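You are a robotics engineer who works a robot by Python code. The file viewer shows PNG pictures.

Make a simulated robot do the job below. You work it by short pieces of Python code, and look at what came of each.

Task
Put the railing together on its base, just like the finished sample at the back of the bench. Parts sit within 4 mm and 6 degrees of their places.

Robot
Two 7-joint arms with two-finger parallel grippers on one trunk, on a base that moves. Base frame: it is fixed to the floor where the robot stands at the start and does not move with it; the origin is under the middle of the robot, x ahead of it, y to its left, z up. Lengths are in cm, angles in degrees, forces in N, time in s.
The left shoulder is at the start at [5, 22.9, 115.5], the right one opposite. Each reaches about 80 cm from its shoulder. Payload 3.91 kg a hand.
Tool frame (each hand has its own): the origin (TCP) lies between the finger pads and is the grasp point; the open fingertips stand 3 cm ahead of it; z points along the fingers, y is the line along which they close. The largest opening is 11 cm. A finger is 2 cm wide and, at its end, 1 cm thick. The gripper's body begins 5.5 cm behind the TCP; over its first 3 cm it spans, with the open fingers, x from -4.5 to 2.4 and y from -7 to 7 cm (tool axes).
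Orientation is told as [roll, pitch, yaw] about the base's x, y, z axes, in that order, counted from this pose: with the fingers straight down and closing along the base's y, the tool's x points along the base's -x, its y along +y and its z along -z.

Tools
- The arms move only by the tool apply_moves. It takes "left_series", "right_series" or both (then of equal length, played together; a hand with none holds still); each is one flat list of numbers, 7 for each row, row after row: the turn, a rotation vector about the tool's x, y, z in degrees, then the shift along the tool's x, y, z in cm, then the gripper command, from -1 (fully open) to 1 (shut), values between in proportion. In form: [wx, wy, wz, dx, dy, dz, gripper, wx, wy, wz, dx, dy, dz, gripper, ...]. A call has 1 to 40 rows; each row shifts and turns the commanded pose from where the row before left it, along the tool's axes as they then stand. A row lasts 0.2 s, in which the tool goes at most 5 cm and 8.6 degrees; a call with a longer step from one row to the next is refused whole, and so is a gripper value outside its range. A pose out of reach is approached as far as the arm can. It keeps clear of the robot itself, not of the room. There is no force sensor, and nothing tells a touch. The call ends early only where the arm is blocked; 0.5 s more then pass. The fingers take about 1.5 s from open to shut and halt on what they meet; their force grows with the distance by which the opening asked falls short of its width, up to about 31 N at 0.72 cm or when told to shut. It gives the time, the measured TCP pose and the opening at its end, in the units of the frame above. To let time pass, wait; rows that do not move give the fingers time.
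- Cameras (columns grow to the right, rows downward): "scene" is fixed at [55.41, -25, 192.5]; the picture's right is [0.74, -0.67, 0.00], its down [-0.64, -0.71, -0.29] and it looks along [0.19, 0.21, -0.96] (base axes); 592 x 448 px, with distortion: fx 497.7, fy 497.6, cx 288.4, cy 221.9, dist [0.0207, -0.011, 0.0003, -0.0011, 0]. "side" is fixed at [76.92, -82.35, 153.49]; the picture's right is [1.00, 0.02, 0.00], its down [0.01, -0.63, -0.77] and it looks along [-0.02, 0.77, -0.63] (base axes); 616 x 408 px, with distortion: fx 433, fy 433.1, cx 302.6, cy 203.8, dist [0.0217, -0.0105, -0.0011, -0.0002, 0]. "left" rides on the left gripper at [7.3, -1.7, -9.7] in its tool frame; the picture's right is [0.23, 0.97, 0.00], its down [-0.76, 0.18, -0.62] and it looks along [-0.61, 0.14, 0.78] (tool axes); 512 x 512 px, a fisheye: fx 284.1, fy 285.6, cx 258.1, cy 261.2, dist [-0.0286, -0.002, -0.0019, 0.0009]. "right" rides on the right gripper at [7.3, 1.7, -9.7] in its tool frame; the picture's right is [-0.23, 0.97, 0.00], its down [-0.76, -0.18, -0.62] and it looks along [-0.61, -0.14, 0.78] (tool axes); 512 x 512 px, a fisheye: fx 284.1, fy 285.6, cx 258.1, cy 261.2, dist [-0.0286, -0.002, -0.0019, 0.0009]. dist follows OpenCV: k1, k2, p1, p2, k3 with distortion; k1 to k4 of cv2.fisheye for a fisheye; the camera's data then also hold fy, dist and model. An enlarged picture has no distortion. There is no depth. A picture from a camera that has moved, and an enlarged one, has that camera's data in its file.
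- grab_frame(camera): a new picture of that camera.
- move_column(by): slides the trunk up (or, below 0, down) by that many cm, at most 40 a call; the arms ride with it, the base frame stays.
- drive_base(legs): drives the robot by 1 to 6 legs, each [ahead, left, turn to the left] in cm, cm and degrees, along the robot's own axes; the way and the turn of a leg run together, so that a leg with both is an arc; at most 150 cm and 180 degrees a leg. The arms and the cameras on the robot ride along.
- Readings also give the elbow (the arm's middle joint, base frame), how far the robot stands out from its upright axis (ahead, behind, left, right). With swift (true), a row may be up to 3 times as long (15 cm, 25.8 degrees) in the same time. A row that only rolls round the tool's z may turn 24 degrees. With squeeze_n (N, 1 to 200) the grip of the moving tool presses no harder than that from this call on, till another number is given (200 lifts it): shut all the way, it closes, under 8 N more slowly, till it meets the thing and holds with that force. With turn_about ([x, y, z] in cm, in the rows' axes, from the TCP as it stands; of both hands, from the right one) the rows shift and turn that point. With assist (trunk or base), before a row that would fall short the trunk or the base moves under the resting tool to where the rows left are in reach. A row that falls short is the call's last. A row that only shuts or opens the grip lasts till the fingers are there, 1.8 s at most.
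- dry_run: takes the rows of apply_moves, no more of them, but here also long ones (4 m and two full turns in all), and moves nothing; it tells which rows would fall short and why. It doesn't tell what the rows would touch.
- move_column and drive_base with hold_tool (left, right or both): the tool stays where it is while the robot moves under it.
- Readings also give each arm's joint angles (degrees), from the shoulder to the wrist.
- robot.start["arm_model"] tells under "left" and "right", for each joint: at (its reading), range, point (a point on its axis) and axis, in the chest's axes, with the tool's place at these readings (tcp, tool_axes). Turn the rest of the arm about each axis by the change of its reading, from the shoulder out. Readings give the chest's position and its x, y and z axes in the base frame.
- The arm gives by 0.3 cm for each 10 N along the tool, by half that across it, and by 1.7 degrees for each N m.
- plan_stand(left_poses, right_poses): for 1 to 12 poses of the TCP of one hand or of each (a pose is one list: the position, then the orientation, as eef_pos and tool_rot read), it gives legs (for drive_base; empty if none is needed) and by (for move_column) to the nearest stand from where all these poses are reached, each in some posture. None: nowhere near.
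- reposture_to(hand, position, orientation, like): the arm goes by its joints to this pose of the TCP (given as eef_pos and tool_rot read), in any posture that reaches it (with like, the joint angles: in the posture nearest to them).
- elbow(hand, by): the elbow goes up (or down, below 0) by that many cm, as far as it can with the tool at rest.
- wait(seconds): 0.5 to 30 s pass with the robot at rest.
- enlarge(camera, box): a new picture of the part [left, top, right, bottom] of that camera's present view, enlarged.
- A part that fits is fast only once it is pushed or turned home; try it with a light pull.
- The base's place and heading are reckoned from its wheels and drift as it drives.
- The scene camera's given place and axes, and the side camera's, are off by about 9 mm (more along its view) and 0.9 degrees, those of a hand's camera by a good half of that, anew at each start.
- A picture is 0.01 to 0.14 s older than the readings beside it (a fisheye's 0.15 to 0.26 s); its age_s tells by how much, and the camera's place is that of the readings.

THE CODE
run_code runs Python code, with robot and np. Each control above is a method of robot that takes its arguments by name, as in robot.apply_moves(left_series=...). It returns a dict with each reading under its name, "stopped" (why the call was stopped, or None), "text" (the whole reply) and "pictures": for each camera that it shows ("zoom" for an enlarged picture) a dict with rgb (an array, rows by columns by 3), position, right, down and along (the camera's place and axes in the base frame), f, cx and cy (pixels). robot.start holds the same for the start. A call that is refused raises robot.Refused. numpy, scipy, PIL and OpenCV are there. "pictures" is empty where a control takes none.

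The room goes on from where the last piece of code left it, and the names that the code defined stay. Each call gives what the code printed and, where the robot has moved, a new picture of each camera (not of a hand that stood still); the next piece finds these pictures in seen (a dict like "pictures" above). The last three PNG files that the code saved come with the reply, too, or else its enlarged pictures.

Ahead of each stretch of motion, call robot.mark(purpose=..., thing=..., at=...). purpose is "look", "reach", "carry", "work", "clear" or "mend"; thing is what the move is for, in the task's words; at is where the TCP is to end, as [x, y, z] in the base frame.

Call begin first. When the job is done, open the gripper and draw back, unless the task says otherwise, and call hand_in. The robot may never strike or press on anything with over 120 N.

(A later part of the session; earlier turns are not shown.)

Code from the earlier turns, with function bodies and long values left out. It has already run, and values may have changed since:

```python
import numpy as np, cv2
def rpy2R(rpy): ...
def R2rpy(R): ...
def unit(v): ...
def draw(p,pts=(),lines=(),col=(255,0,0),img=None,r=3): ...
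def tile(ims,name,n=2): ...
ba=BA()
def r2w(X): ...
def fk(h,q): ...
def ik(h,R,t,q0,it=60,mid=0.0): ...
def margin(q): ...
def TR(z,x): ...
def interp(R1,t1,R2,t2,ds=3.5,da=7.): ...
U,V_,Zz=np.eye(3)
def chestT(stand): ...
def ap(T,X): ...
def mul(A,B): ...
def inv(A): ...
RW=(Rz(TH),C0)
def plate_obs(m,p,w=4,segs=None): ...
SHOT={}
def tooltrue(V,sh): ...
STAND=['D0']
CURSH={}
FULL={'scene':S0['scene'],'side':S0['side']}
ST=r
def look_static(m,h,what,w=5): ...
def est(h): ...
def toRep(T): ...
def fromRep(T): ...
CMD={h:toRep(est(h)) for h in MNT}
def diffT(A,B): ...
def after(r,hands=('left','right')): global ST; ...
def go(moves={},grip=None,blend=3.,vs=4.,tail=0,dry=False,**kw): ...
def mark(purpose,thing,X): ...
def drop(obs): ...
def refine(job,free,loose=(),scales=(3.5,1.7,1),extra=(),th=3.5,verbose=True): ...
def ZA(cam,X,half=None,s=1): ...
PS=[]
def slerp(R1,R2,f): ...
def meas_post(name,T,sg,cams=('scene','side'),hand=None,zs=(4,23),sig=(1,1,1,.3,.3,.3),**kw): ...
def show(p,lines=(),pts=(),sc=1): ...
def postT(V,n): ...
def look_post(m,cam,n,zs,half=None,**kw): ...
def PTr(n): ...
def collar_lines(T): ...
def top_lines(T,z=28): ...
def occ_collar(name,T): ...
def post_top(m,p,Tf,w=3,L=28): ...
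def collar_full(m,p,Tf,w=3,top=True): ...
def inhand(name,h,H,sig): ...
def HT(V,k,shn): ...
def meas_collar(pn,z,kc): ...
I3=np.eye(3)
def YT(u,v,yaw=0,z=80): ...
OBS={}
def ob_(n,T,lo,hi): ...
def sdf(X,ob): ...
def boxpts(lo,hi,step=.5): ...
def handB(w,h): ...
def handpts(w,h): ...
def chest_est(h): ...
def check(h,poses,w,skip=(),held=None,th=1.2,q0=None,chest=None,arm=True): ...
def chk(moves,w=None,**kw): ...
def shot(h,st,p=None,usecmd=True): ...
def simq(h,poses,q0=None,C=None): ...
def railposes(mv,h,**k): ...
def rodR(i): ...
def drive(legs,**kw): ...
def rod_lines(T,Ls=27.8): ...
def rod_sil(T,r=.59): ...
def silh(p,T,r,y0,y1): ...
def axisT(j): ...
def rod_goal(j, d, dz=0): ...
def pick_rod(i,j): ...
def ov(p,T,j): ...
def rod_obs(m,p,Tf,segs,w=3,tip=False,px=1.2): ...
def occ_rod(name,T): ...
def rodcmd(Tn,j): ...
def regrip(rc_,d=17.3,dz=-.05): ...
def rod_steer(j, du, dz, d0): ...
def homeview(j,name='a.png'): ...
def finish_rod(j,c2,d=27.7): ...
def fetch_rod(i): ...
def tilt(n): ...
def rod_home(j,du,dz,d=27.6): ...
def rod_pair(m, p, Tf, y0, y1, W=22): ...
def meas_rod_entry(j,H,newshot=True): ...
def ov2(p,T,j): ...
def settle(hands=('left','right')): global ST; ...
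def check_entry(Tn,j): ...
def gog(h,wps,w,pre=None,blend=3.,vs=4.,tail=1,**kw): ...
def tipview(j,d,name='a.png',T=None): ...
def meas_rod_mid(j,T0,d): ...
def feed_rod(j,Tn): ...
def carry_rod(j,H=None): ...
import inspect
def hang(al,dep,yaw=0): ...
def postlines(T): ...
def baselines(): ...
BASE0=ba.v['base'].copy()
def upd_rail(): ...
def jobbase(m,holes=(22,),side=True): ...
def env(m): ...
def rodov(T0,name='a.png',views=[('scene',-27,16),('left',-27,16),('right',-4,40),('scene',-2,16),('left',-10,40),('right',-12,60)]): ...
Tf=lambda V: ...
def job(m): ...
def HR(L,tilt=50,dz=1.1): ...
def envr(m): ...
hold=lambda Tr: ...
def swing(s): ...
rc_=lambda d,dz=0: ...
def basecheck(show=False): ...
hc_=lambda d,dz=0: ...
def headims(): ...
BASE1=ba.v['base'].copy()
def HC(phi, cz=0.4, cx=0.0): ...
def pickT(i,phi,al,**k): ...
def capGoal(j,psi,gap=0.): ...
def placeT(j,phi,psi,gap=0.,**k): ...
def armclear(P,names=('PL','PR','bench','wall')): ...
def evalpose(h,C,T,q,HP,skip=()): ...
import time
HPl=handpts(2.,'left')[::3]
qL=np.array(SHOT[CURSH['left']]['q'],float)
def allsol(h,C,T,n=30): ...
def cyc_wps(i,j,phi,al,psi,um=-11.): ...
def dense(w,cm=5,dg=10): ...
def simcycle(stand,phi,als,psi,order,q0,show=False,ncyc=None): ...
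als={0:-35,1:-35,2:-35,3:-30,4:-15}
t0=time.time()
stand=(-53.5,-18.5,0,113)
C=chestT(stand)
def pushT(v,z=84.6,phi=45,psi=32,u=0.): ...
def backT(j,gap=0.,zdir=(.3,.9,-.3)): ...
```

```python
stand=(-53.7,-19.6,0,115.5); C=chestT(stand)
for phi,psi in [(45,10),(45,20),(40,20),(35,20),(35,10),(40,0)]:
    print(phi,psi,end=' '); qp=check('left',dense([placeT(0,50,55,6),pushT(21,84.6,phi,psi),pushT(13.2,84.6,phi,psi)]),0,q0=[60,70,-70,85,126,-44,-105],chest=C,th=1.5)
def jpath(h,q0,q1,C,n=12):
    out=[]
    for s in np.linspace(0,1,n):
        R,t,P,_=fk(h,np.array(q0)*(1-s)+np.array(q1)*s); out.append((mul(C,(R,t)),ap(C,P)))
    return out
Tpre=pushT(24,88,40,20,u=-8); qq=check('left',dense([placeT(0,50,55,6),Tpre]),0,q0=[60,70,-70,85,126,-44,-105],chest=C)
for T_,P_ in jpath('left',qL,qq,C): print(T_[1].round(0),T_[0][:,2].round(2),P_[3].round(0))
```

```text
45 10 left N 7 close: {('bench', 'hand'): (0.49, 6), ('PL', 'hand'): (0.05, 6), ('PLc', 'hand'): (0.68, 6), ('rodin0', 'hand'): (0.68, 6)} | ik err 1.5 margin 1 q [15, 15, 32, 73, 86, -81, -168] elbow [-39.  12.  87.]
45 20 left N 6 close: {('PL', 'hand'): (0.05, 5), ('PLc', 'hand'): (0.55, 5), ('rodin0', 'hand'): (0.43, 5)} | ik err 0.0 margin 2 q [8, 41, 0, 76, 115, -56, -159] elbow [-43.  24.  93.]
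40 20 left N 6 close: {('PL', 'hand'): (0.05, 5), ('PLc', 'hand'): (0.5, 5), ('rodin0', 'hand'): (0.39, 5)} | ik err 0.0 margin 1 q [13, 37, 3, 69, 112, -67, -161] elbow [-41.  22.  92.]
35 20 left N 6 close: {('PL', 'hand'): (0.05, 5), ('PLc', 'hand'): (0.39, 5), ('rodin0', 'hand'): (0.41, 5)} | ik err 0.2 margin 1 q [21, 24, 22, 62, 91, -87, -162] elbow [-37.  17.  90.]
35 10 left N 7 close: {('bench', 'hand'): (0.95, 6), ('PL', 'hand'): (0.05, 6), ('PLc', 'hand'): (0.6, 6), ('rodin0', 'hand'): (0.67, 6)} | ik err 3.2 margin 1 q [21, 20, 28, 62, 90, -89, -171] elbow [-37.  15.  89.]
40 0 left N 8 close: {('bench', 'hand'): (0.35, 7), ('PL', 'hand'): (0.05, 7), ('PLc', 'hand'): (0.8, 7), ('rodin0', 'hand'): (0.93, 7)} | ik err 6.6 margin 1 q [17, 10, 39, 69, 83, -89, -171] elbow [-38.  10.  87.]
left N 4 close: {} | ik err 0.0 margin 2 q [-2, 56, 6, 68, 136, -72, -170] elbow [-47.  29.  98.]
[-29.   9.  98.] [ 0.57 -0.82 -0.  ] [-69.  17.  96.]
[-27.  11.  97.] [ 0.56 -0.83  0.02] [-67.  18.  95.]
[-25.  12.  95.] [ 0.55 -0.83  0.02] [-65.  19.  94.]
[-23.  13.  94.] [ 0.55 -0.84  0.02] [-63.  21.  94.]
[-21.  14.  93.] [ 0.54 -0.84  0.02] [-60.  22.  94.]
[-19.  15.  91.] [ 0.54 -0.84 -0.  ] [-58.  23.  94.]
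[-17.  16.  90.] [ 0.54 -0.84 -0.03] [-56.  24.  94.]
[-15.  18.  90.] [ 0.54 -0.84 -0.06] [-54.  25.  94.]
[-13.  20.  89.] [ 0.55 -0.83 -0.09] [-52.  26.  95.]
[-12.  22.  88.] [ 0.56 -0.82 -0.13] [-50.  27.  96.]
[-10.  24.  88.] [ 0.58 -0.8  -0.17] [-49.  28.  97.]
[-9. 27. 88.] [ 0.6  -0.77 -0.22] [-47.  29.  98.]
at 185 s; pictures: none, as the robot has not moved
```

```python
for phi,psi,u,z in [(45,40,-.4,84.2),(50,42,-.4,84.2),(55,42,-.4,84.2),(55,45,-.6,84.2),(60,45,-.4,84.2)]:
    print(phi,psi,end=' '); qp=check('left',dense([placeT(0,50,55,6),pushT(21,z,phi,psi,u),pushT(13.2,z,phi,psi,u)]),0,q0=[60,70,-70,85,126,-44,-105],chest=C,th=1.5)
Tpre=pushT(25,90,55,45,u=-8); qq=check('left',dense([placeT(0,50,55,6),Tpre]),0,q0=[60,70,-70,85,126,-44,-105],chest=C)
for T_,P_ in jpath('left',qL,qq,C): print(T_[1].round(0),T_[0][:,2].round(2),P_[3].round(0))
```

```text
45 40 left N 4 close: {('base', 'hand'): (1.15, 3), ('PL', 'hand'): (0.05, 3), ('PLc', 'hand'): (0.11, 3), ('rodin0', 'hand'): (0.45, 3)} | ik err 0.0 margin 16 q [25, 62, -38, 77, 133, -46, -144] elbow [-41.  30. 102.]
50 42 left N 4 close: {('base', 'hand'): (1.22, 3), ('PL', 'hand'): (0.05, 3), ('PLc', 'hand'): (0.2, 3), ('rodin0', 'hand'): (0.36, 3)} | ik err 0.0 margin 20 q [29, 67, -46, 83, 131, -38, -137] elbow [-41.  31. 104.]
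55 42 left N 4 close: {('base', 'hand'): (1.31, 3), ('PL', 'hand'): (0.05, 3), ('PLc', 'hand'): (0.3, 3), ('rodin0', 'hand'): (0.31, 3)} | ik err 0.0 margin 22 q [32, 70, -53, 88, 127, -30, -130] elbow [-41.  32. 106.]
55 45 left N 4 close: {('base', 'hand'): (1.31, 3), ('PL', 'hand'): (0.05, 3), ('PLc', 'hand'): (0.3, 3), ('rodin0', 'hand'): (0.34, 3)} | ik err 0.0 margin 24 q [36, 71, -57, 88, 126, -31, -126] elbow [-41.  32. 107.]
60 45 left N 4 close: {('base', 'hand'): (1.41, 3), ('PL', 'hand'): (0.05, 3), ('PLc', 'hand'): (0.38, 3), ('rodin0', 'hand'): (0.21, 3)} | ik err 0.0 margin 29 q [43, 73, -65, 92, 116, -25, -114] elbow [-41.  32. 108.]
left N 3 close: {} | ik err 0.0 margin 7 q [36, 91, -61, 87, 157, -43, -151] elbow [-47.  34. 115.]
[-29.   9.  98.] [ 0.57 -0.82 -0.  ] [-69.  17.  96.]
[-26.   7.  98.] [ 0.49 -0.87  0.08] [-65.  19.  95.]
[-23.   5.  98.] [ 0.41 -0.91  0.12] [-61.  22.  94.]
[-21.   3.  98.] [ 0.33 -0.93  0.13] [-57.  24.  94.]
[-19.   2.  97.] [ 0.28 -0.96  0.09] [-53.  26.  95.]
[-17.   2.  96.] [ 0.24 -0.97  0.03] [-50.  28.  97.]
[-15.   2.  94.] [ 0.24 -0.97 -0.06] [-48.  30. 100.]
[-13.   4.  93.] [ 0.26 -0.95 -0.17] [-46.  31. 103.]
[-11.   8.  91.] [ 0.31 -0.9  -0.29] [-45.  33. 106.]
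[-10.  13.  91.] [ 0.39 -0.83 -0.4 ] [-45.  33. 109.]
[-9. 20. 91.] [ 0.48 -0.72 -0.5 ] [-46.  34. 112.]
[-9. 28. 91.] [ 0.58 -0.57 -0.58] [-47.  34. 115.]
at 185 s; pictures: none, as the robot has not moved
```

```python
ba.v['base']=BASE1.copy(); upd_rail()
sl=CURSH['left']; ba.v[sl]=np.zeros(6)
m0=refine(env,[sl,CURSH['right']],[sl,CURSH['right']],scales=(6,3,1.5,1)); ba.show(sl); drop(m0.new)
DL=mul(fromRep(CMD['left']),inv(est('left'))); print('left est-cmd',diffT(fromRep(CMD['left']),est('left')))
zd=unit(np.array([.57,-.82,-.16])); Rp=TR(zd,Zz); PLp=PTr('PL')[1]; print(PLp)
def pushL(v,z=84.8,u=0.):   # v: of the fingertip edge
    return mul(DL,(Rp,np.array([u,v,z])-3*zd+np.array([.82,.57,0])*.9))
nl=fromRep(CMD['left']); nr=fromRep(CMD['right'])
Lw=[(slerp(nl[0],Rp,.5),np.array([-10.,21,92])),pushL(21.5,85,-2)+(2.5,),pushL(18.4,u=0.)+(1.5,)]
Rpark=TR(unit(np.array([.75,.55,-.35])),Zz)
Rw=[(nr[0],nr[1]+[0,-6,2],2.),(slerp(nr[0],Rpark,.4),np.array([4.,-32,97])),(Rpark,np.array([13.,-50,102]))]
chk({'left':Lw},w=0,th=1.5); chk({'left':Lw[:1]},w=6.5,th=2.5); chk({'right':Rw},th=1.5); chk({'left':Lw+[pushL(12.)]},w=0,th=1.5,skip=('PL','PLc','base','rodin0'))
go({'left':Lw,'right':Rw},grip={'left':0},dry=True); go({'left':Lw+[pushL(12.)]},dry=True)
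```

```text
cost 64.3 n 54 it 4
dropped ['end', 'far']
s116l [-0.639  0.476  0.568 -0.073 -0.455  0.057] +- [0.072 0.063 0.044 0.028 0.027 0.038]
left est-cmd [ 0.329  0.126 -0.17  -0.071 -0.739 -0.783]
[-0.064 15.445 81.364]
left N 11 close: {('PLc', 'hand'): (1.12, 10), ('PL', 'hand'): (0.37, 10)} | ik err 0.0 margin 16 q [-21, 31, 36, 89, 117, -85, 91] elbow [-38.  20.  90.]
left N 5 close: {} | ik err 0.0 margin 15 q [-35, 25, 51, 103, 127, -91, 96] elbow [-45.  18.  92.]
right N 14 close: {('PR', 'hand'): (0.47, 0)} | ik err 0.0 margin 18 q [60, 88, -73, 118, -69, 11, -29] elbow [-28. -74. 115.]
left N 13 close: {} | ik err 0.0 margin 15 q [-24, 25, 33, 100, 112, -79, 95] elbow [-40.  17.  89.]
DRY 14 every row is in reach
DRY 13 every row is in reach
at 185 s; pictures: scene, side, 954_zoom.png, 955_zoom.png, 956_zoom.png
```

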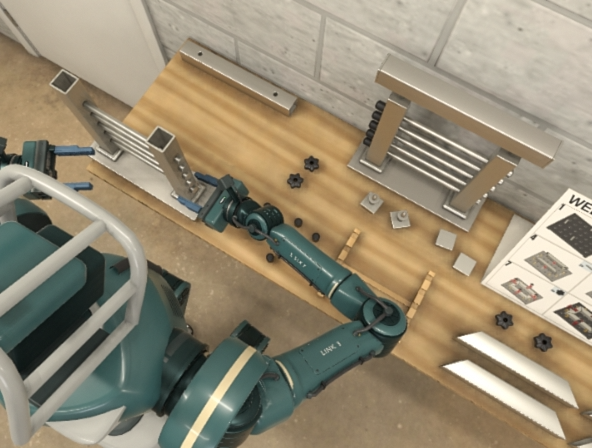

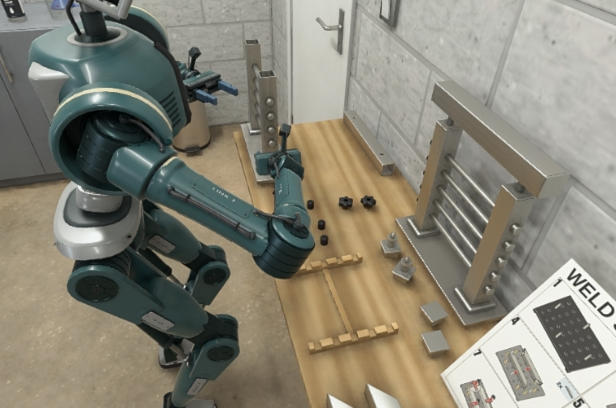

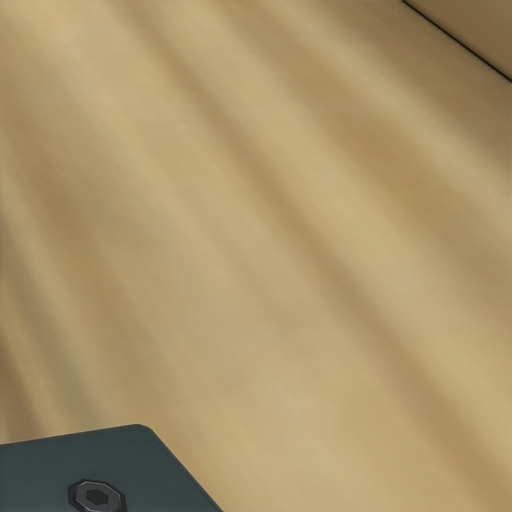

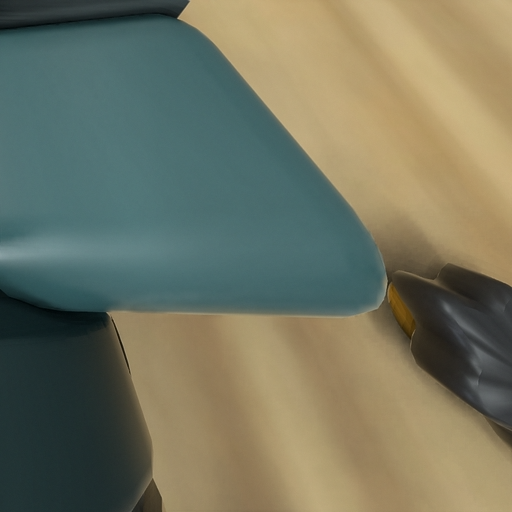

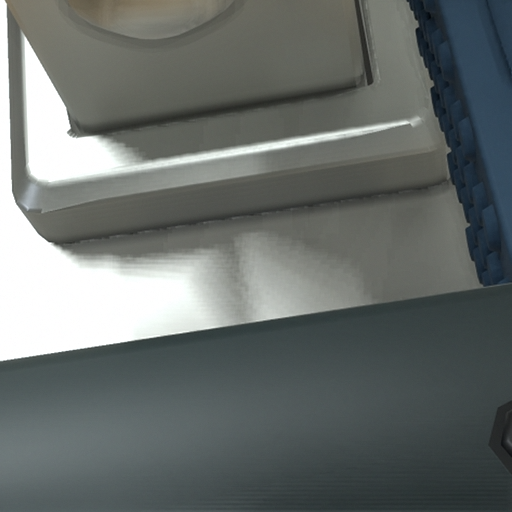

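```python
ba.v[sl]=np.zeros(6); DL=(I3,np.array([-.25,-.15,0.]))
Lw=[(slerp(nl[0],Rp,.5),np.array([-10.,21,92])),pushL(21.5,85,-2)+(2.5,),pushL(18.4,u=0.)+(1.5,)]
mark('mend','base',pushL(13.15)[1])
go({'left':Lw,'right':Rw},grip={'left':0},tail=2)
sl=CURSH['left']
def envl(m):
    PS[:]=[]
    PS.extend(look_post(m,'left','PL',[5],90,ends=(),zr=(.08,.4),holes=())); PS.extend(look_static(m,'left',['C01','C23'],3)); 
    PS.extend(look_post(m,'left','PR',[8],60,ends=(),zr=(.08,.6),holes=()))
tile([draw(FULL['left'],lines=postlines(postT(ba.v,'PL'))+baselines()),draw(ZA('left',ap(postT(ba.v,'PL'),[0,2,4]),80),lines=postlines(postT(ba.v,'PL'))+baselines())],'a.png',2)
```

```text
t 188.6 stopped None chest z 115.38
  left [-1.19 21.21 85.22] act-cmd [ 0.01  0.01 -0.06 -0.2  -0.08 -0.07] w 0.0 q [-24, 40, 28, 86, 128, -78, 84] elb [-38.  23.  94.]
  right [ 13.04 -49.94 101.96] act-cmd [ 0.04  0.06 -0.04 -0.14  0.04 -0.05] w 5.58 q [60, 87, -73, 118, -73, 12, -25] elb [-28. -74. 114.]
at 189 s; pictures: scene, right, left, side, a.png
```

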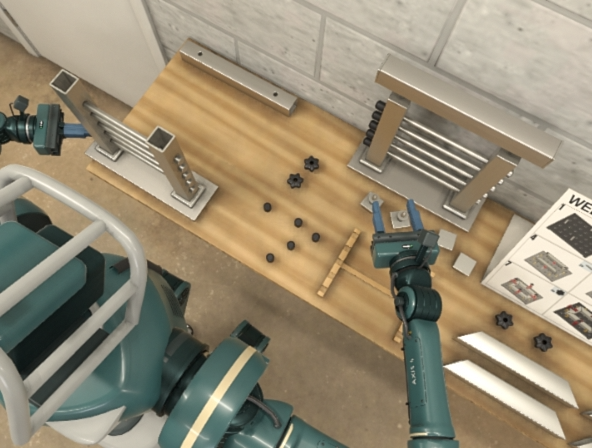

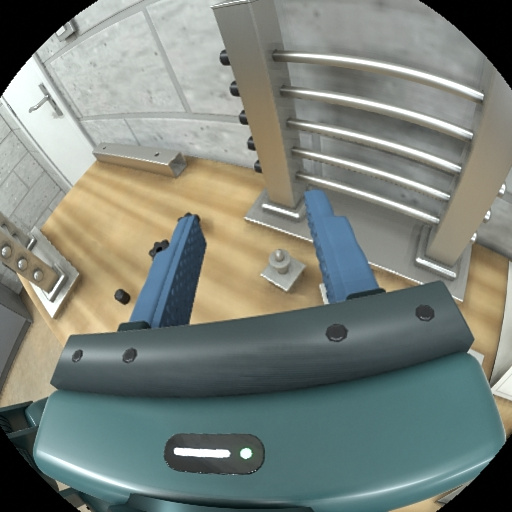

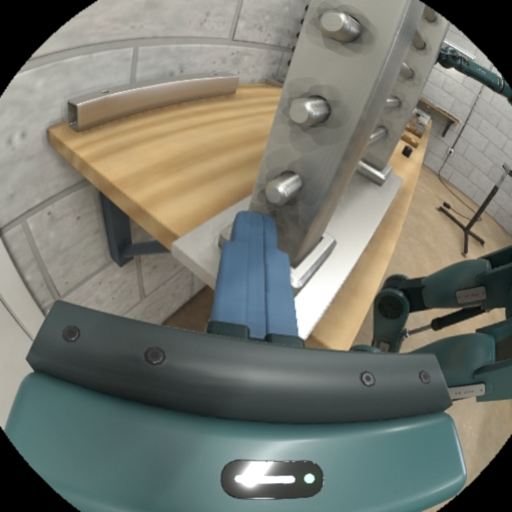

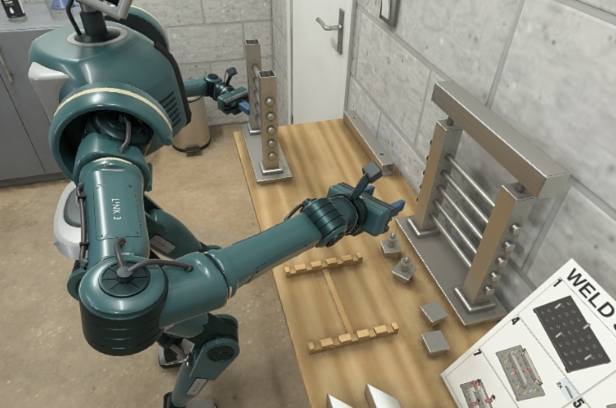

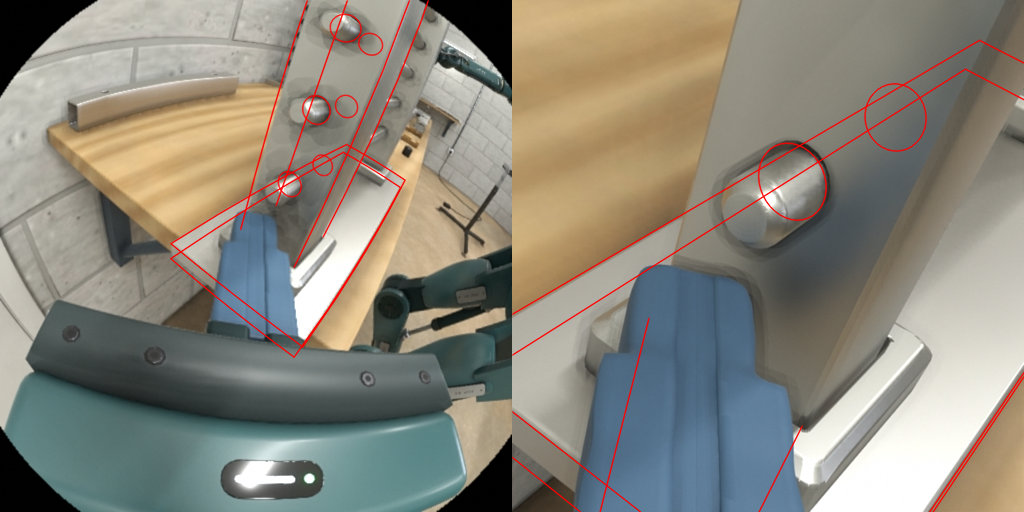

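```python
go({'left':[pushL(12.3,u=.1)+(.5,)]})
go({'left':[pushL(15.2,85,u=-.3)+(1.,)]},tail=1)
ba.v['base']=BASE0+[0,.3,0]
ims=[draw(ZA('scene',ap(RW,[0,0,92]),100),lines=postlines(postT(ba.v,'PR'))+postlines(postT(ba.v,'PL'))+baselines())]
m=refine(jobbase,['base'],scales=(9,5,2,1)); ba.show('base'); tile(ims+[m.img(p) for p in PS[:5]],'a.png',3); drop(m.new); print(ba.v['base']-BASE0)
```

```text
t 191.8 stopped None chest z 115.43
  left [-1.12 17.14 85.14] act-cmd [-0.02  2.05 -0.13 -0.28 -0.14  2.35] w 0.0 q [-28, 36, 27, 96, 125, -70, 87] elb [-40.  22.  92.]
t 193.2 stopped None chest z 115.39
  left [-1.5  18.   85.43] act-cmd [-0.    0.01 -0.04 -0.15 -0.03 -0.08] w 0.0 q [-27, 37, 27, 93, 126, -74, 86] elb [-40.  22.  93.]
cost 95.5 n 52 it 2
dropped ['end10', 'sil1', 'end11', 'plate0', 'plate1']
base [ 0.144  0.523 -0.351] +- [0.004 0.006 0.022]
[ 0.22   0.394 -0.471]
at 193 s; pictures: scene, left, side, a.png
```

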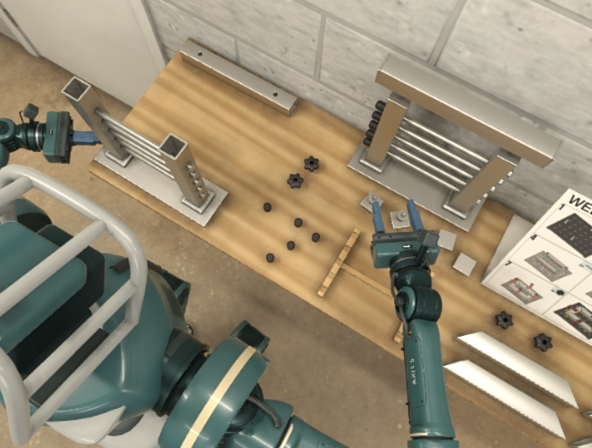

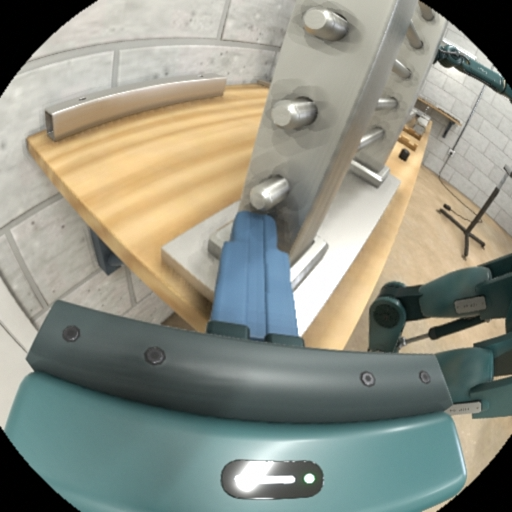

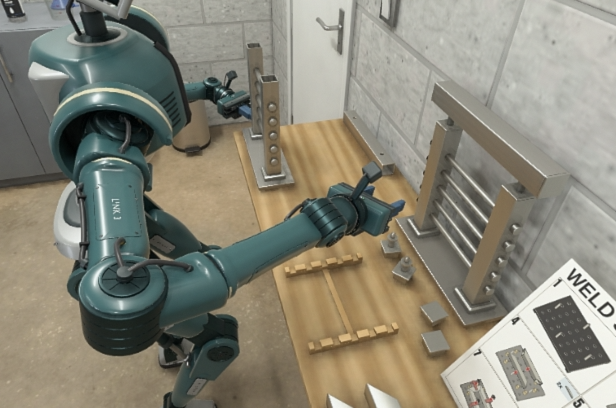

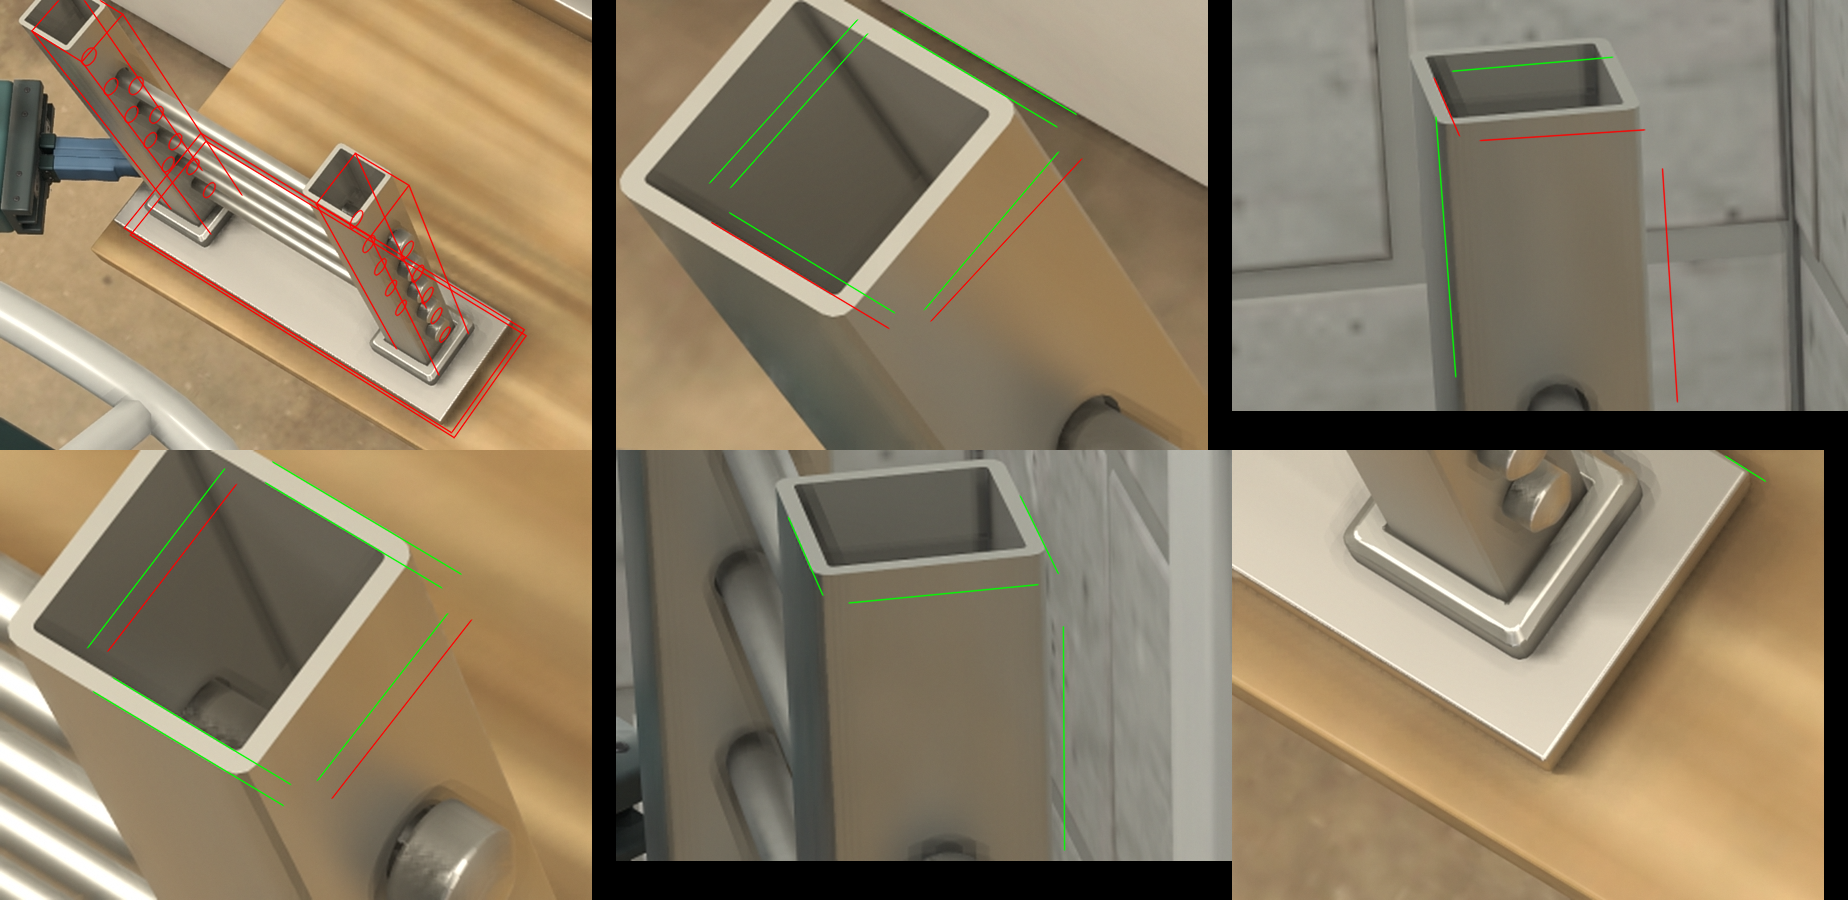

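```python
ba.v['base']=BASE0+[0,1.3,0.2]
m=refine(jobbase,['base'],scales=(5,3,2,1)); ba.show('base'); tile([m.img(p) for p in PS],'a.png',3); drop(m.new); print(ba.v['base']-BASE0); upd_rail()
T=postT(ba.v,'PR'); tile([ZA('scene',ap(T,[0,-2.5,z]),20)['rgb'] for z in (19,9)]+[ZA('left',ap(postT(ba.v,'PL'),[0,2,10]),120)['rgb']],'b.png',3)
```

```text
cost 35.4 n 61 it 2
dropped ['plate0', 'plate1']
base [-0.006  1.656  0.343] +- [0.003 0.005 0.018]
[0.071 1.527 0.222]
at 193 s; pictures: a.png, b.png
```

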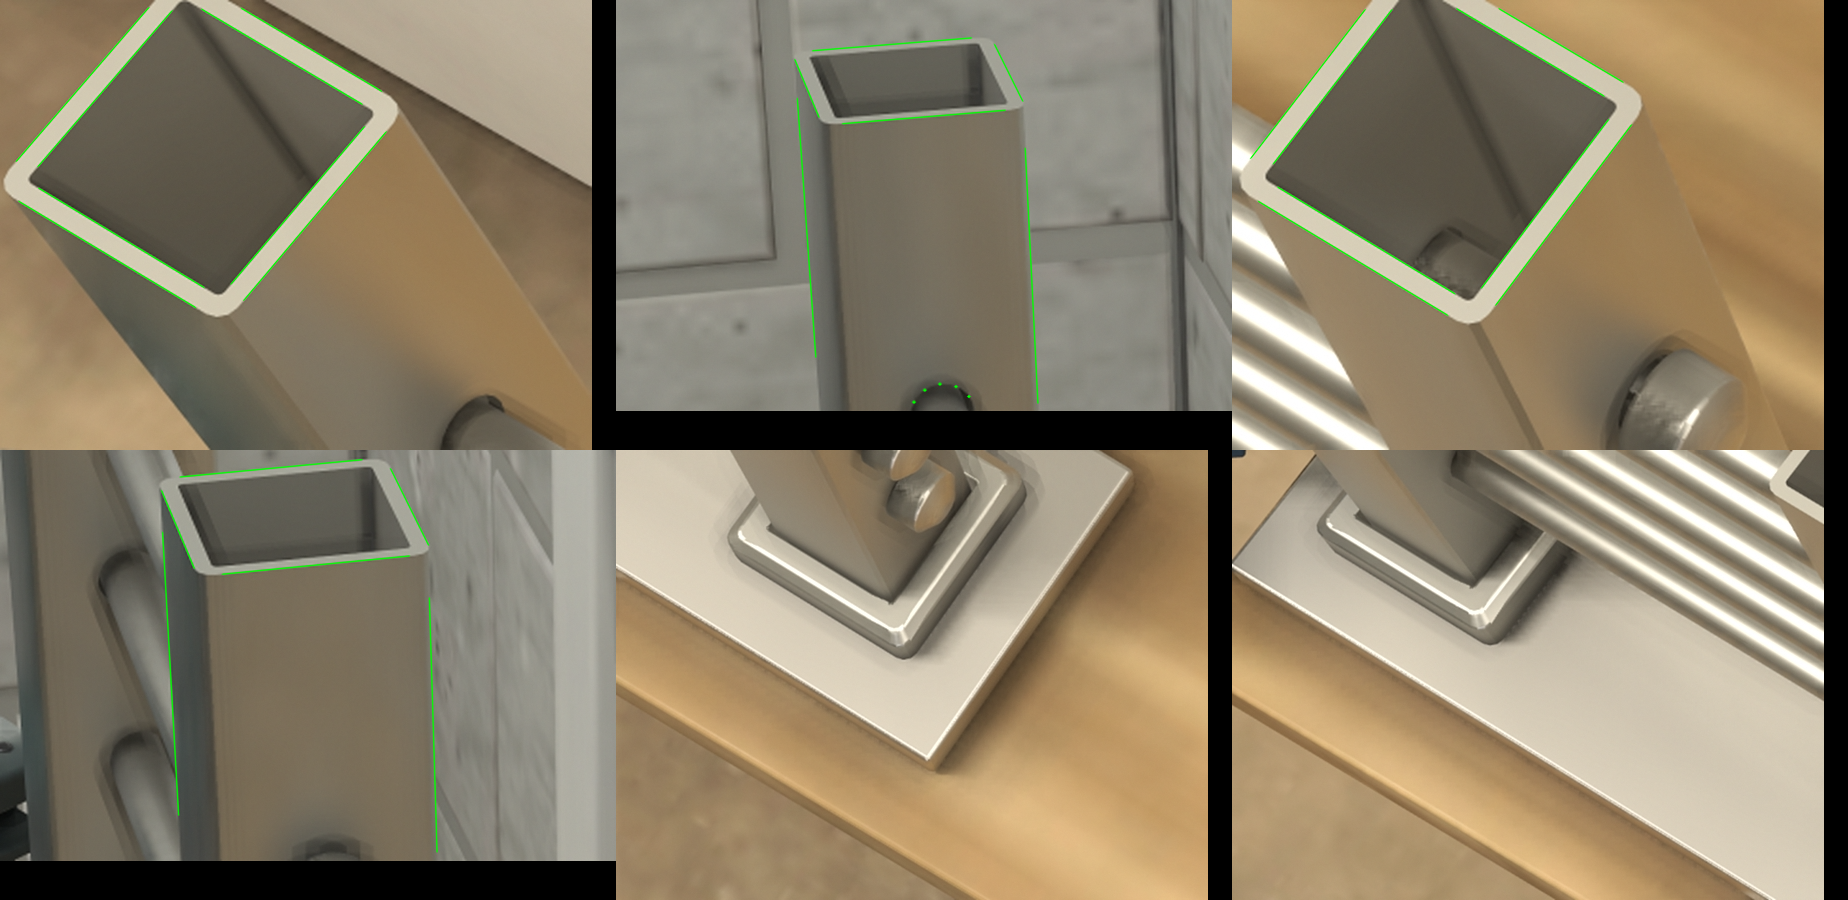

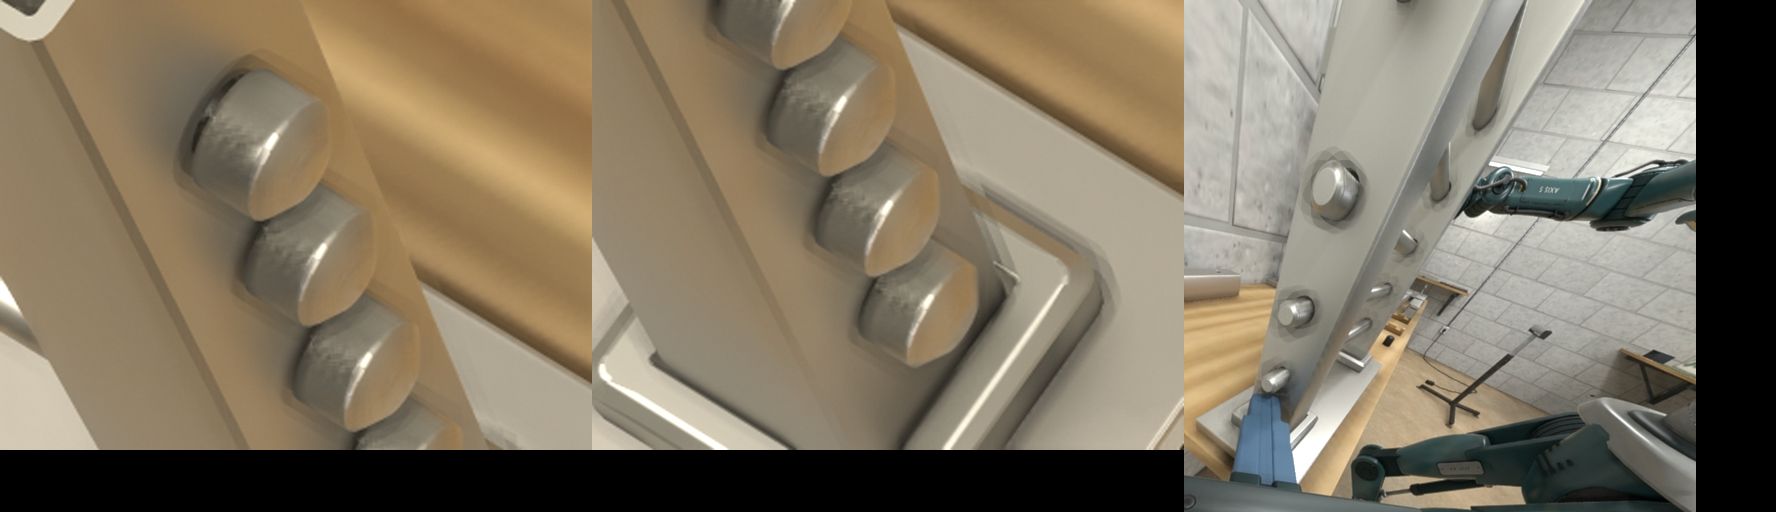

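```python
Cn=chest_est('left'); print(Cn)
stand=(-53.7,-18.6,0,115.4); C=chestT(stand)
nl=fromRep(CMD['left']); Lr=(nl[0],np.array([-3.,23.,91.]))
q1=check('left',dense([nl,Lr]),0)
Pk=pickT(0,50,-35)
for tgt in [Pk[1]+[-3,1,8],Pk[1]+[-10,5,10],Pk[1]+[-16,8,12]]:
    q2=check('left',[(Pk[0],tgt)]*4,3.2,q0=[58,2,-88,80,15,-52,-115],chest=C)
    JP=jpath('left',q1,q2,C,15); print([tuple(int(x) for x in T_[1].round(0)) for T_,P_ in JP])
    print(min(min(sdf(ap(T_,HPl),OBS[n]).min() for n in ('PL','PR','bench','rodin2')) for T_,P_ in JP),min(armclear(P_) for T_,P_ in JP))
```

```text
(array([[ 1.   ,  0.002, -0.   ],
       [-0.002,  1.   , -0.002],
       [ 0.   ,  0.002,  1.   ]]), array([-35.544, -20.185, 115.419]))
left N 2 close: {} | ik err 0.0 margin 33 q [-28, 40, 39, 93, 128, -82, 93] elbow [-40.  24.  95.]
left N 4 close: {} | ik err 0.0 margin 36 q [66, 13, -88, 104, 23, -66, -116] elbow [-21.   9. 103.]
[(-21, 25, 91), (-19, 20, 88), (-17, 15, 86), (-14, 10, 84), (-13, 4, 83), (-11, -1, 83), (-10, -5, 83), (-9, -10, 83), (-8, -14, 84), (-8, -17, 85), (-8, -21, 86), (-7, -23, 87), (-7, -26, 89), (-7, -28, 90), (-7, -29, 91)]
0.6950713291399846 4.321597657435279
left N 4 close: {} | ik err 0.0 margin 21 q [64, 20, -88, 123, 19, -77, -111] elbow [-22.  13. 102.]
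[(-21, 25, 91), (-19, 19, 88), (-17, 14, 87), (-16, 9, 85), (-14, 4, 85), (-14, -1, 85), (-13, -5, 85), (-13, -9, 86), (-12, -13, 86), (-12, -16, 87), (-12, -18, 89), (-12, -21, 90), (-13, -22, 91), (-13, -24, 92), (-14, -25, 93)]
4.339791469049553 7.211663044616002
left N 4 close: {} | ik err 0.0 margin 7 q [63, 22, -89, 137, 17, -88, -107] elbow [-22.  14. 102.]
[(-21, 25, 91), (-19, 19, 89), (-18, 13, 87), (-17, 8, 86), (-16, 3, 86), (-16, -2, 86), (-16, -6, 87), (-16, -9, 87), (-16, -12, 88), (-16, -15, 89), (-17, -17, 90), (-17, -19, 91), (-18, -20, 93), (-19, -21, 94), (-20, -22, 95)]
7.495157006376403 8.823297346984045
at 193 s; pictures: none, as the robot has not moved
```

```python
nl=fromRep(CMD['left']); Lr=(nl[0],np.array([-5.,22.,98.]))
Lw=[(nl[0],nl[1]+[-1.5,3.2,1.],2.5),Lr]
chk({'left':Lw},w=3.2,th=1.5,blend=1.5)
mark('clear','base',Lr[1])
go({'left':Lw},grip={'left':(3.2,.3)},blend=1.5)
mark('reach','cap',Pk[1])
drive([[-18.1,1.5,0]])
q1=np.array(SHOT[CURSH['left']]['q'],float); C=chest_est('left')
tgt=(Pk[0],Pk[1]+[-10,4,13]); q2=check('left',[tgt]*4,3.2,q0=[62,12,-88,110,18,-70,-112],chest=C)
JP=jpath('left',q1,q2,C,15); print([tuple(int(x) for x in T_[1].round(0)) for T_,P_ in JP])
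print(min(min(sdf(ap(T_,HPl),OBS[n]).min() for n in ('PL','PR','bench','rodin2')) for T_,P_ in JP),min(armclear(P_) for T_,P_ in JP))
print(ST['left_tool_rot'] if 'left_tool_rot' in ST else list(ST.keys()))
```

```text
left N 6 close: {('PL', 'hand'): (0.28, 0), ('rodin0', 'hand'): (0.97, 0)} | ik err 0.0 margin 30 q [-30, 38, 50, 105, 128, -85, 106] elbow [-41.  23.  94.]
t 194.7 stopped None chest z 115.37
  left [-5.02 22.   97.93] act-cmd [-0.02  0.   -0.07 -0.    0.09  0.07] w 3.22 q [-39, 43, 49, 105, 135, -78, 100] elb [-43.  25.  98.]
t 196.5 stopped None chest z 115.44
  left [-22.88  23.56  97.84] act-cmd [ 0.01 -0.02  0.01 -0.01 -0.01  0.01] w 3.22 q [-39, 43, 49, 105, 135, -78, 100] elb [-61.  27.  98.]
  right [ -4.53 -48.26 101.81] act-cmd [ 0.    0.01  0.   -0.02  0.01 -0.02] w 5.58 q [60, 87, -73, 118, -73, 12, -25] elb [-45. -72. 114.]
base [17.43, -5.47, 14.5] chest [-53.333 -18.657 115.326]
left N 4 close: {} | ik err 0.0 margin 20 q [69, 17, -87, 124, 24, -80, -109] elbow [-20.  11. 105.]
[(-23, 24, 98), (-21, 19, 95), (-19, 15, 92), (-17, 10, 91), (-16, 4, 90), (-15, 0, 89), (-14, -5, 90), (-14, -10, 90), (-13, -13, 91), (-13, -17, 92), (-13, -20, 93), (-14, -22, 94), (-14, -24, 94), (-14, -25, 95), (-14, -26, 96)]
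6.181777226034958 8.921813025742658
[0.5, 81.0, 140.3]
at 196 s; pictures: scene, right, left, side
```

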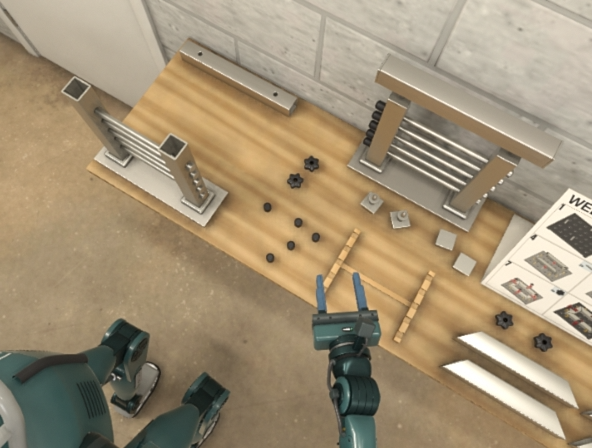

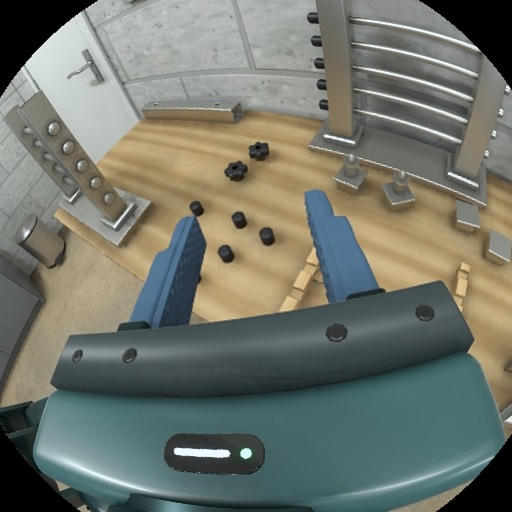

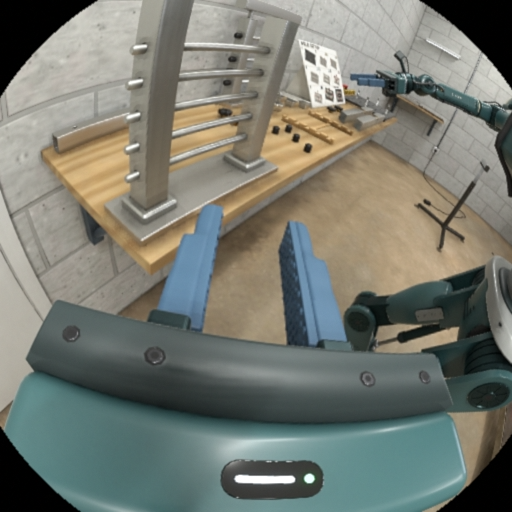

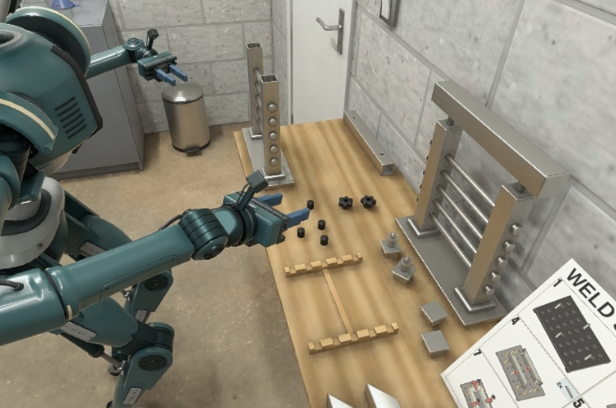

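```python
settle(); sl,sr=CURSH['left'],CURSH['right']; DS=STAND[-1]
def envS(m):
    PS[:]=[]
    PS.extend(look_post(m,'left','PL',[12],80,ends=(),zr=(.08,.97),holes=())); PS.extend(look_post(m,'left','PR',[15],60,ends=(1,),zr=(.08,.97),holes=()))
    PS.extend(look_static(m,'left',['C01'],3)); plate_obs(m,ZA('left',r2w([0,10,81]),60),3)
    PS.extend(look_static(m,'right',['C123','C4','rail:-11'],3)); look_post(m,'right','PR',[15],70,ends=(1,),zr=(.08,.97),holes=()); plate_obs(m,ZA('right',r2w([0,-12,81]),50),3)
print(ba.v[DS])
m=refine(envS,[DS,sl,sr],scales=(8,4,2,1)); ba.show(DS,sl,sr); tile([m.img(p) for p in PS],'a.png',3); KEEP=m.new
for h in ('left','right'): print(h,diffT(fromRep(CMD[h]),est(h)))
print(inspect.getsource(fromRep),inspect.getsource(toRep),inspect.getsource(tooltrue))
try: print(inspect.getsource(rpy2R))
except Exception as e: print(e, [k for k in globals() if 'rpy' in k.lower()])
```

```text
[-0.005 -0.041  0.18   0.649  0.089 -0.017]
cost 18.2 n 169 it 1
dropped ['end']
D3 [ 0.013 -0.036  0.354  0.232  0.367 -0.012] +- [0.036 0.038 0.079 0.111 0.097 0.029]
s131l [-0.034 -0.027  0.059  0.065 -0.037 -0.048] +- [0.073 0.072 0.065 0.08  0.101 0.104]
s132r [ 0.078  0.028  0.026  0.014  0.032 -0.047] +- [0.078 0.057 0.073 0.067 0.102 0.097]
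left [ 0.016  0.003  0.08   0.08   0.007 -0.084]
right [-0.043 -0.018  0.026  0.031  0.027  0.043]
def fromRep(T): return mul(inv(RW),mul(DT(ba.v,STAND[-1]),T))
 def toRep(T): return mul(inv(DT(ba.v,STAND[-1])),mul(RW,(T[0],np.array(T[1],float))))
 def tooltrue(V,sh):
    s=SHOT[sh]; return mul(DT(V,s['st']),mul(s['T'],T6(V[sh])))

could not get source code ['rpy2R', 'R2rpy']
at 197 s; pictures: scene, side, a.png
```

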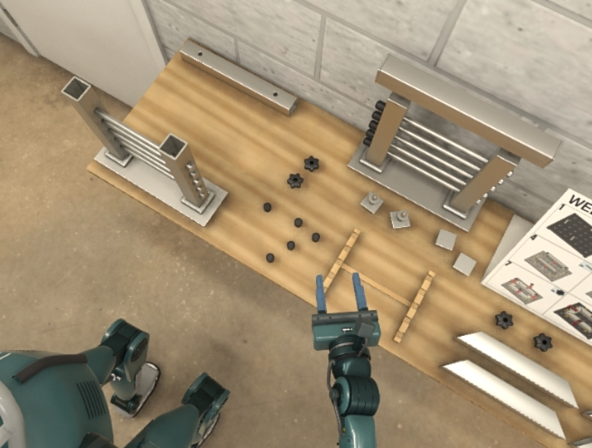

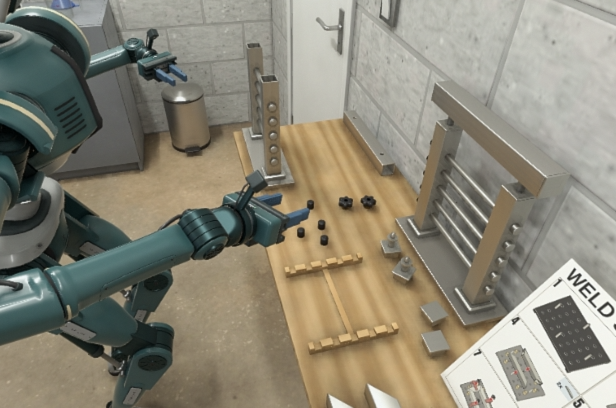

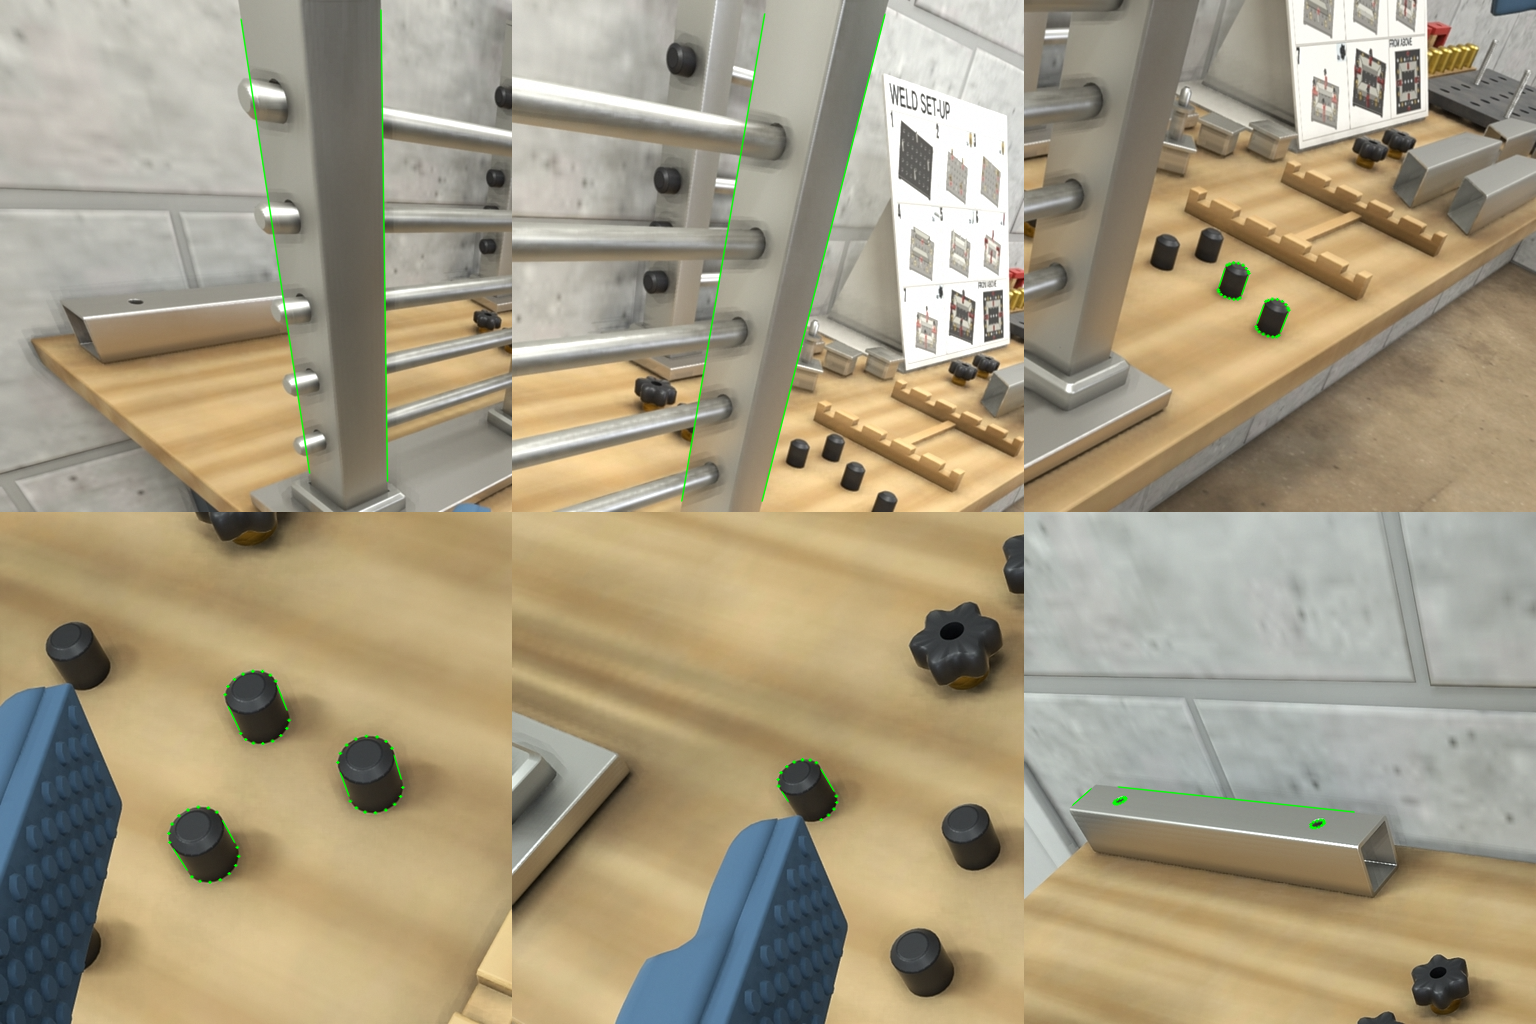

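```python
def repost(h,T,like):
    Tr=toRep(T); r=robot.reposture_to(hand=h,position=[float(x) for x in Tr[1]],orientation=[float(x) for x in R2rpy(Tr[0])],like=[float(x) for x in like])
    CMD[h]=Tr; after(r,[h]); return r
print(np.abs(rpy2R(R2rpy(toRep(tgt)[0]))-toRep(tgt)[0]).max())
mark('reach','cap',Pk[1])
repost('left',tgt,q2)
print(ST['text'][:400])
```

```text
6.661338147750939e-16
t 202.4 stopped None chest z 115.39
  left [-14.11 -26.17  96.05] act-cmd [-0.01 -0.01 -0.02 -0.1  -0.05 -0.13] w 3.22 q [71, 17, -88, 123, 25, -79, -108] elb [-20.  12. 105.]
time: 202.4
left_eef_pos: [57.54, -3.41, 96.06]
left_tool_rot: [0.2, 50.2, 159.6]
left_gripper_width: 3.22
left_joint angles: [70.6, 16.6, -88.1, 123.1, 25.3, -79.2, -108.5]
left_elbow: [42.19, 31.62, 105.35]
right_eef_pos: [72.07, -22.04, 101.81]
right_tool_rot: [0.2, 69.2, -128.7]
right_gripper_width: 5.58
right_joint angles: [60.5, 87.3, -72.9, 118.2, -73.5, 11.7, -25.0]
right_elbow: [39.37, -5
at 202 s; pictures: scene, left, side
```

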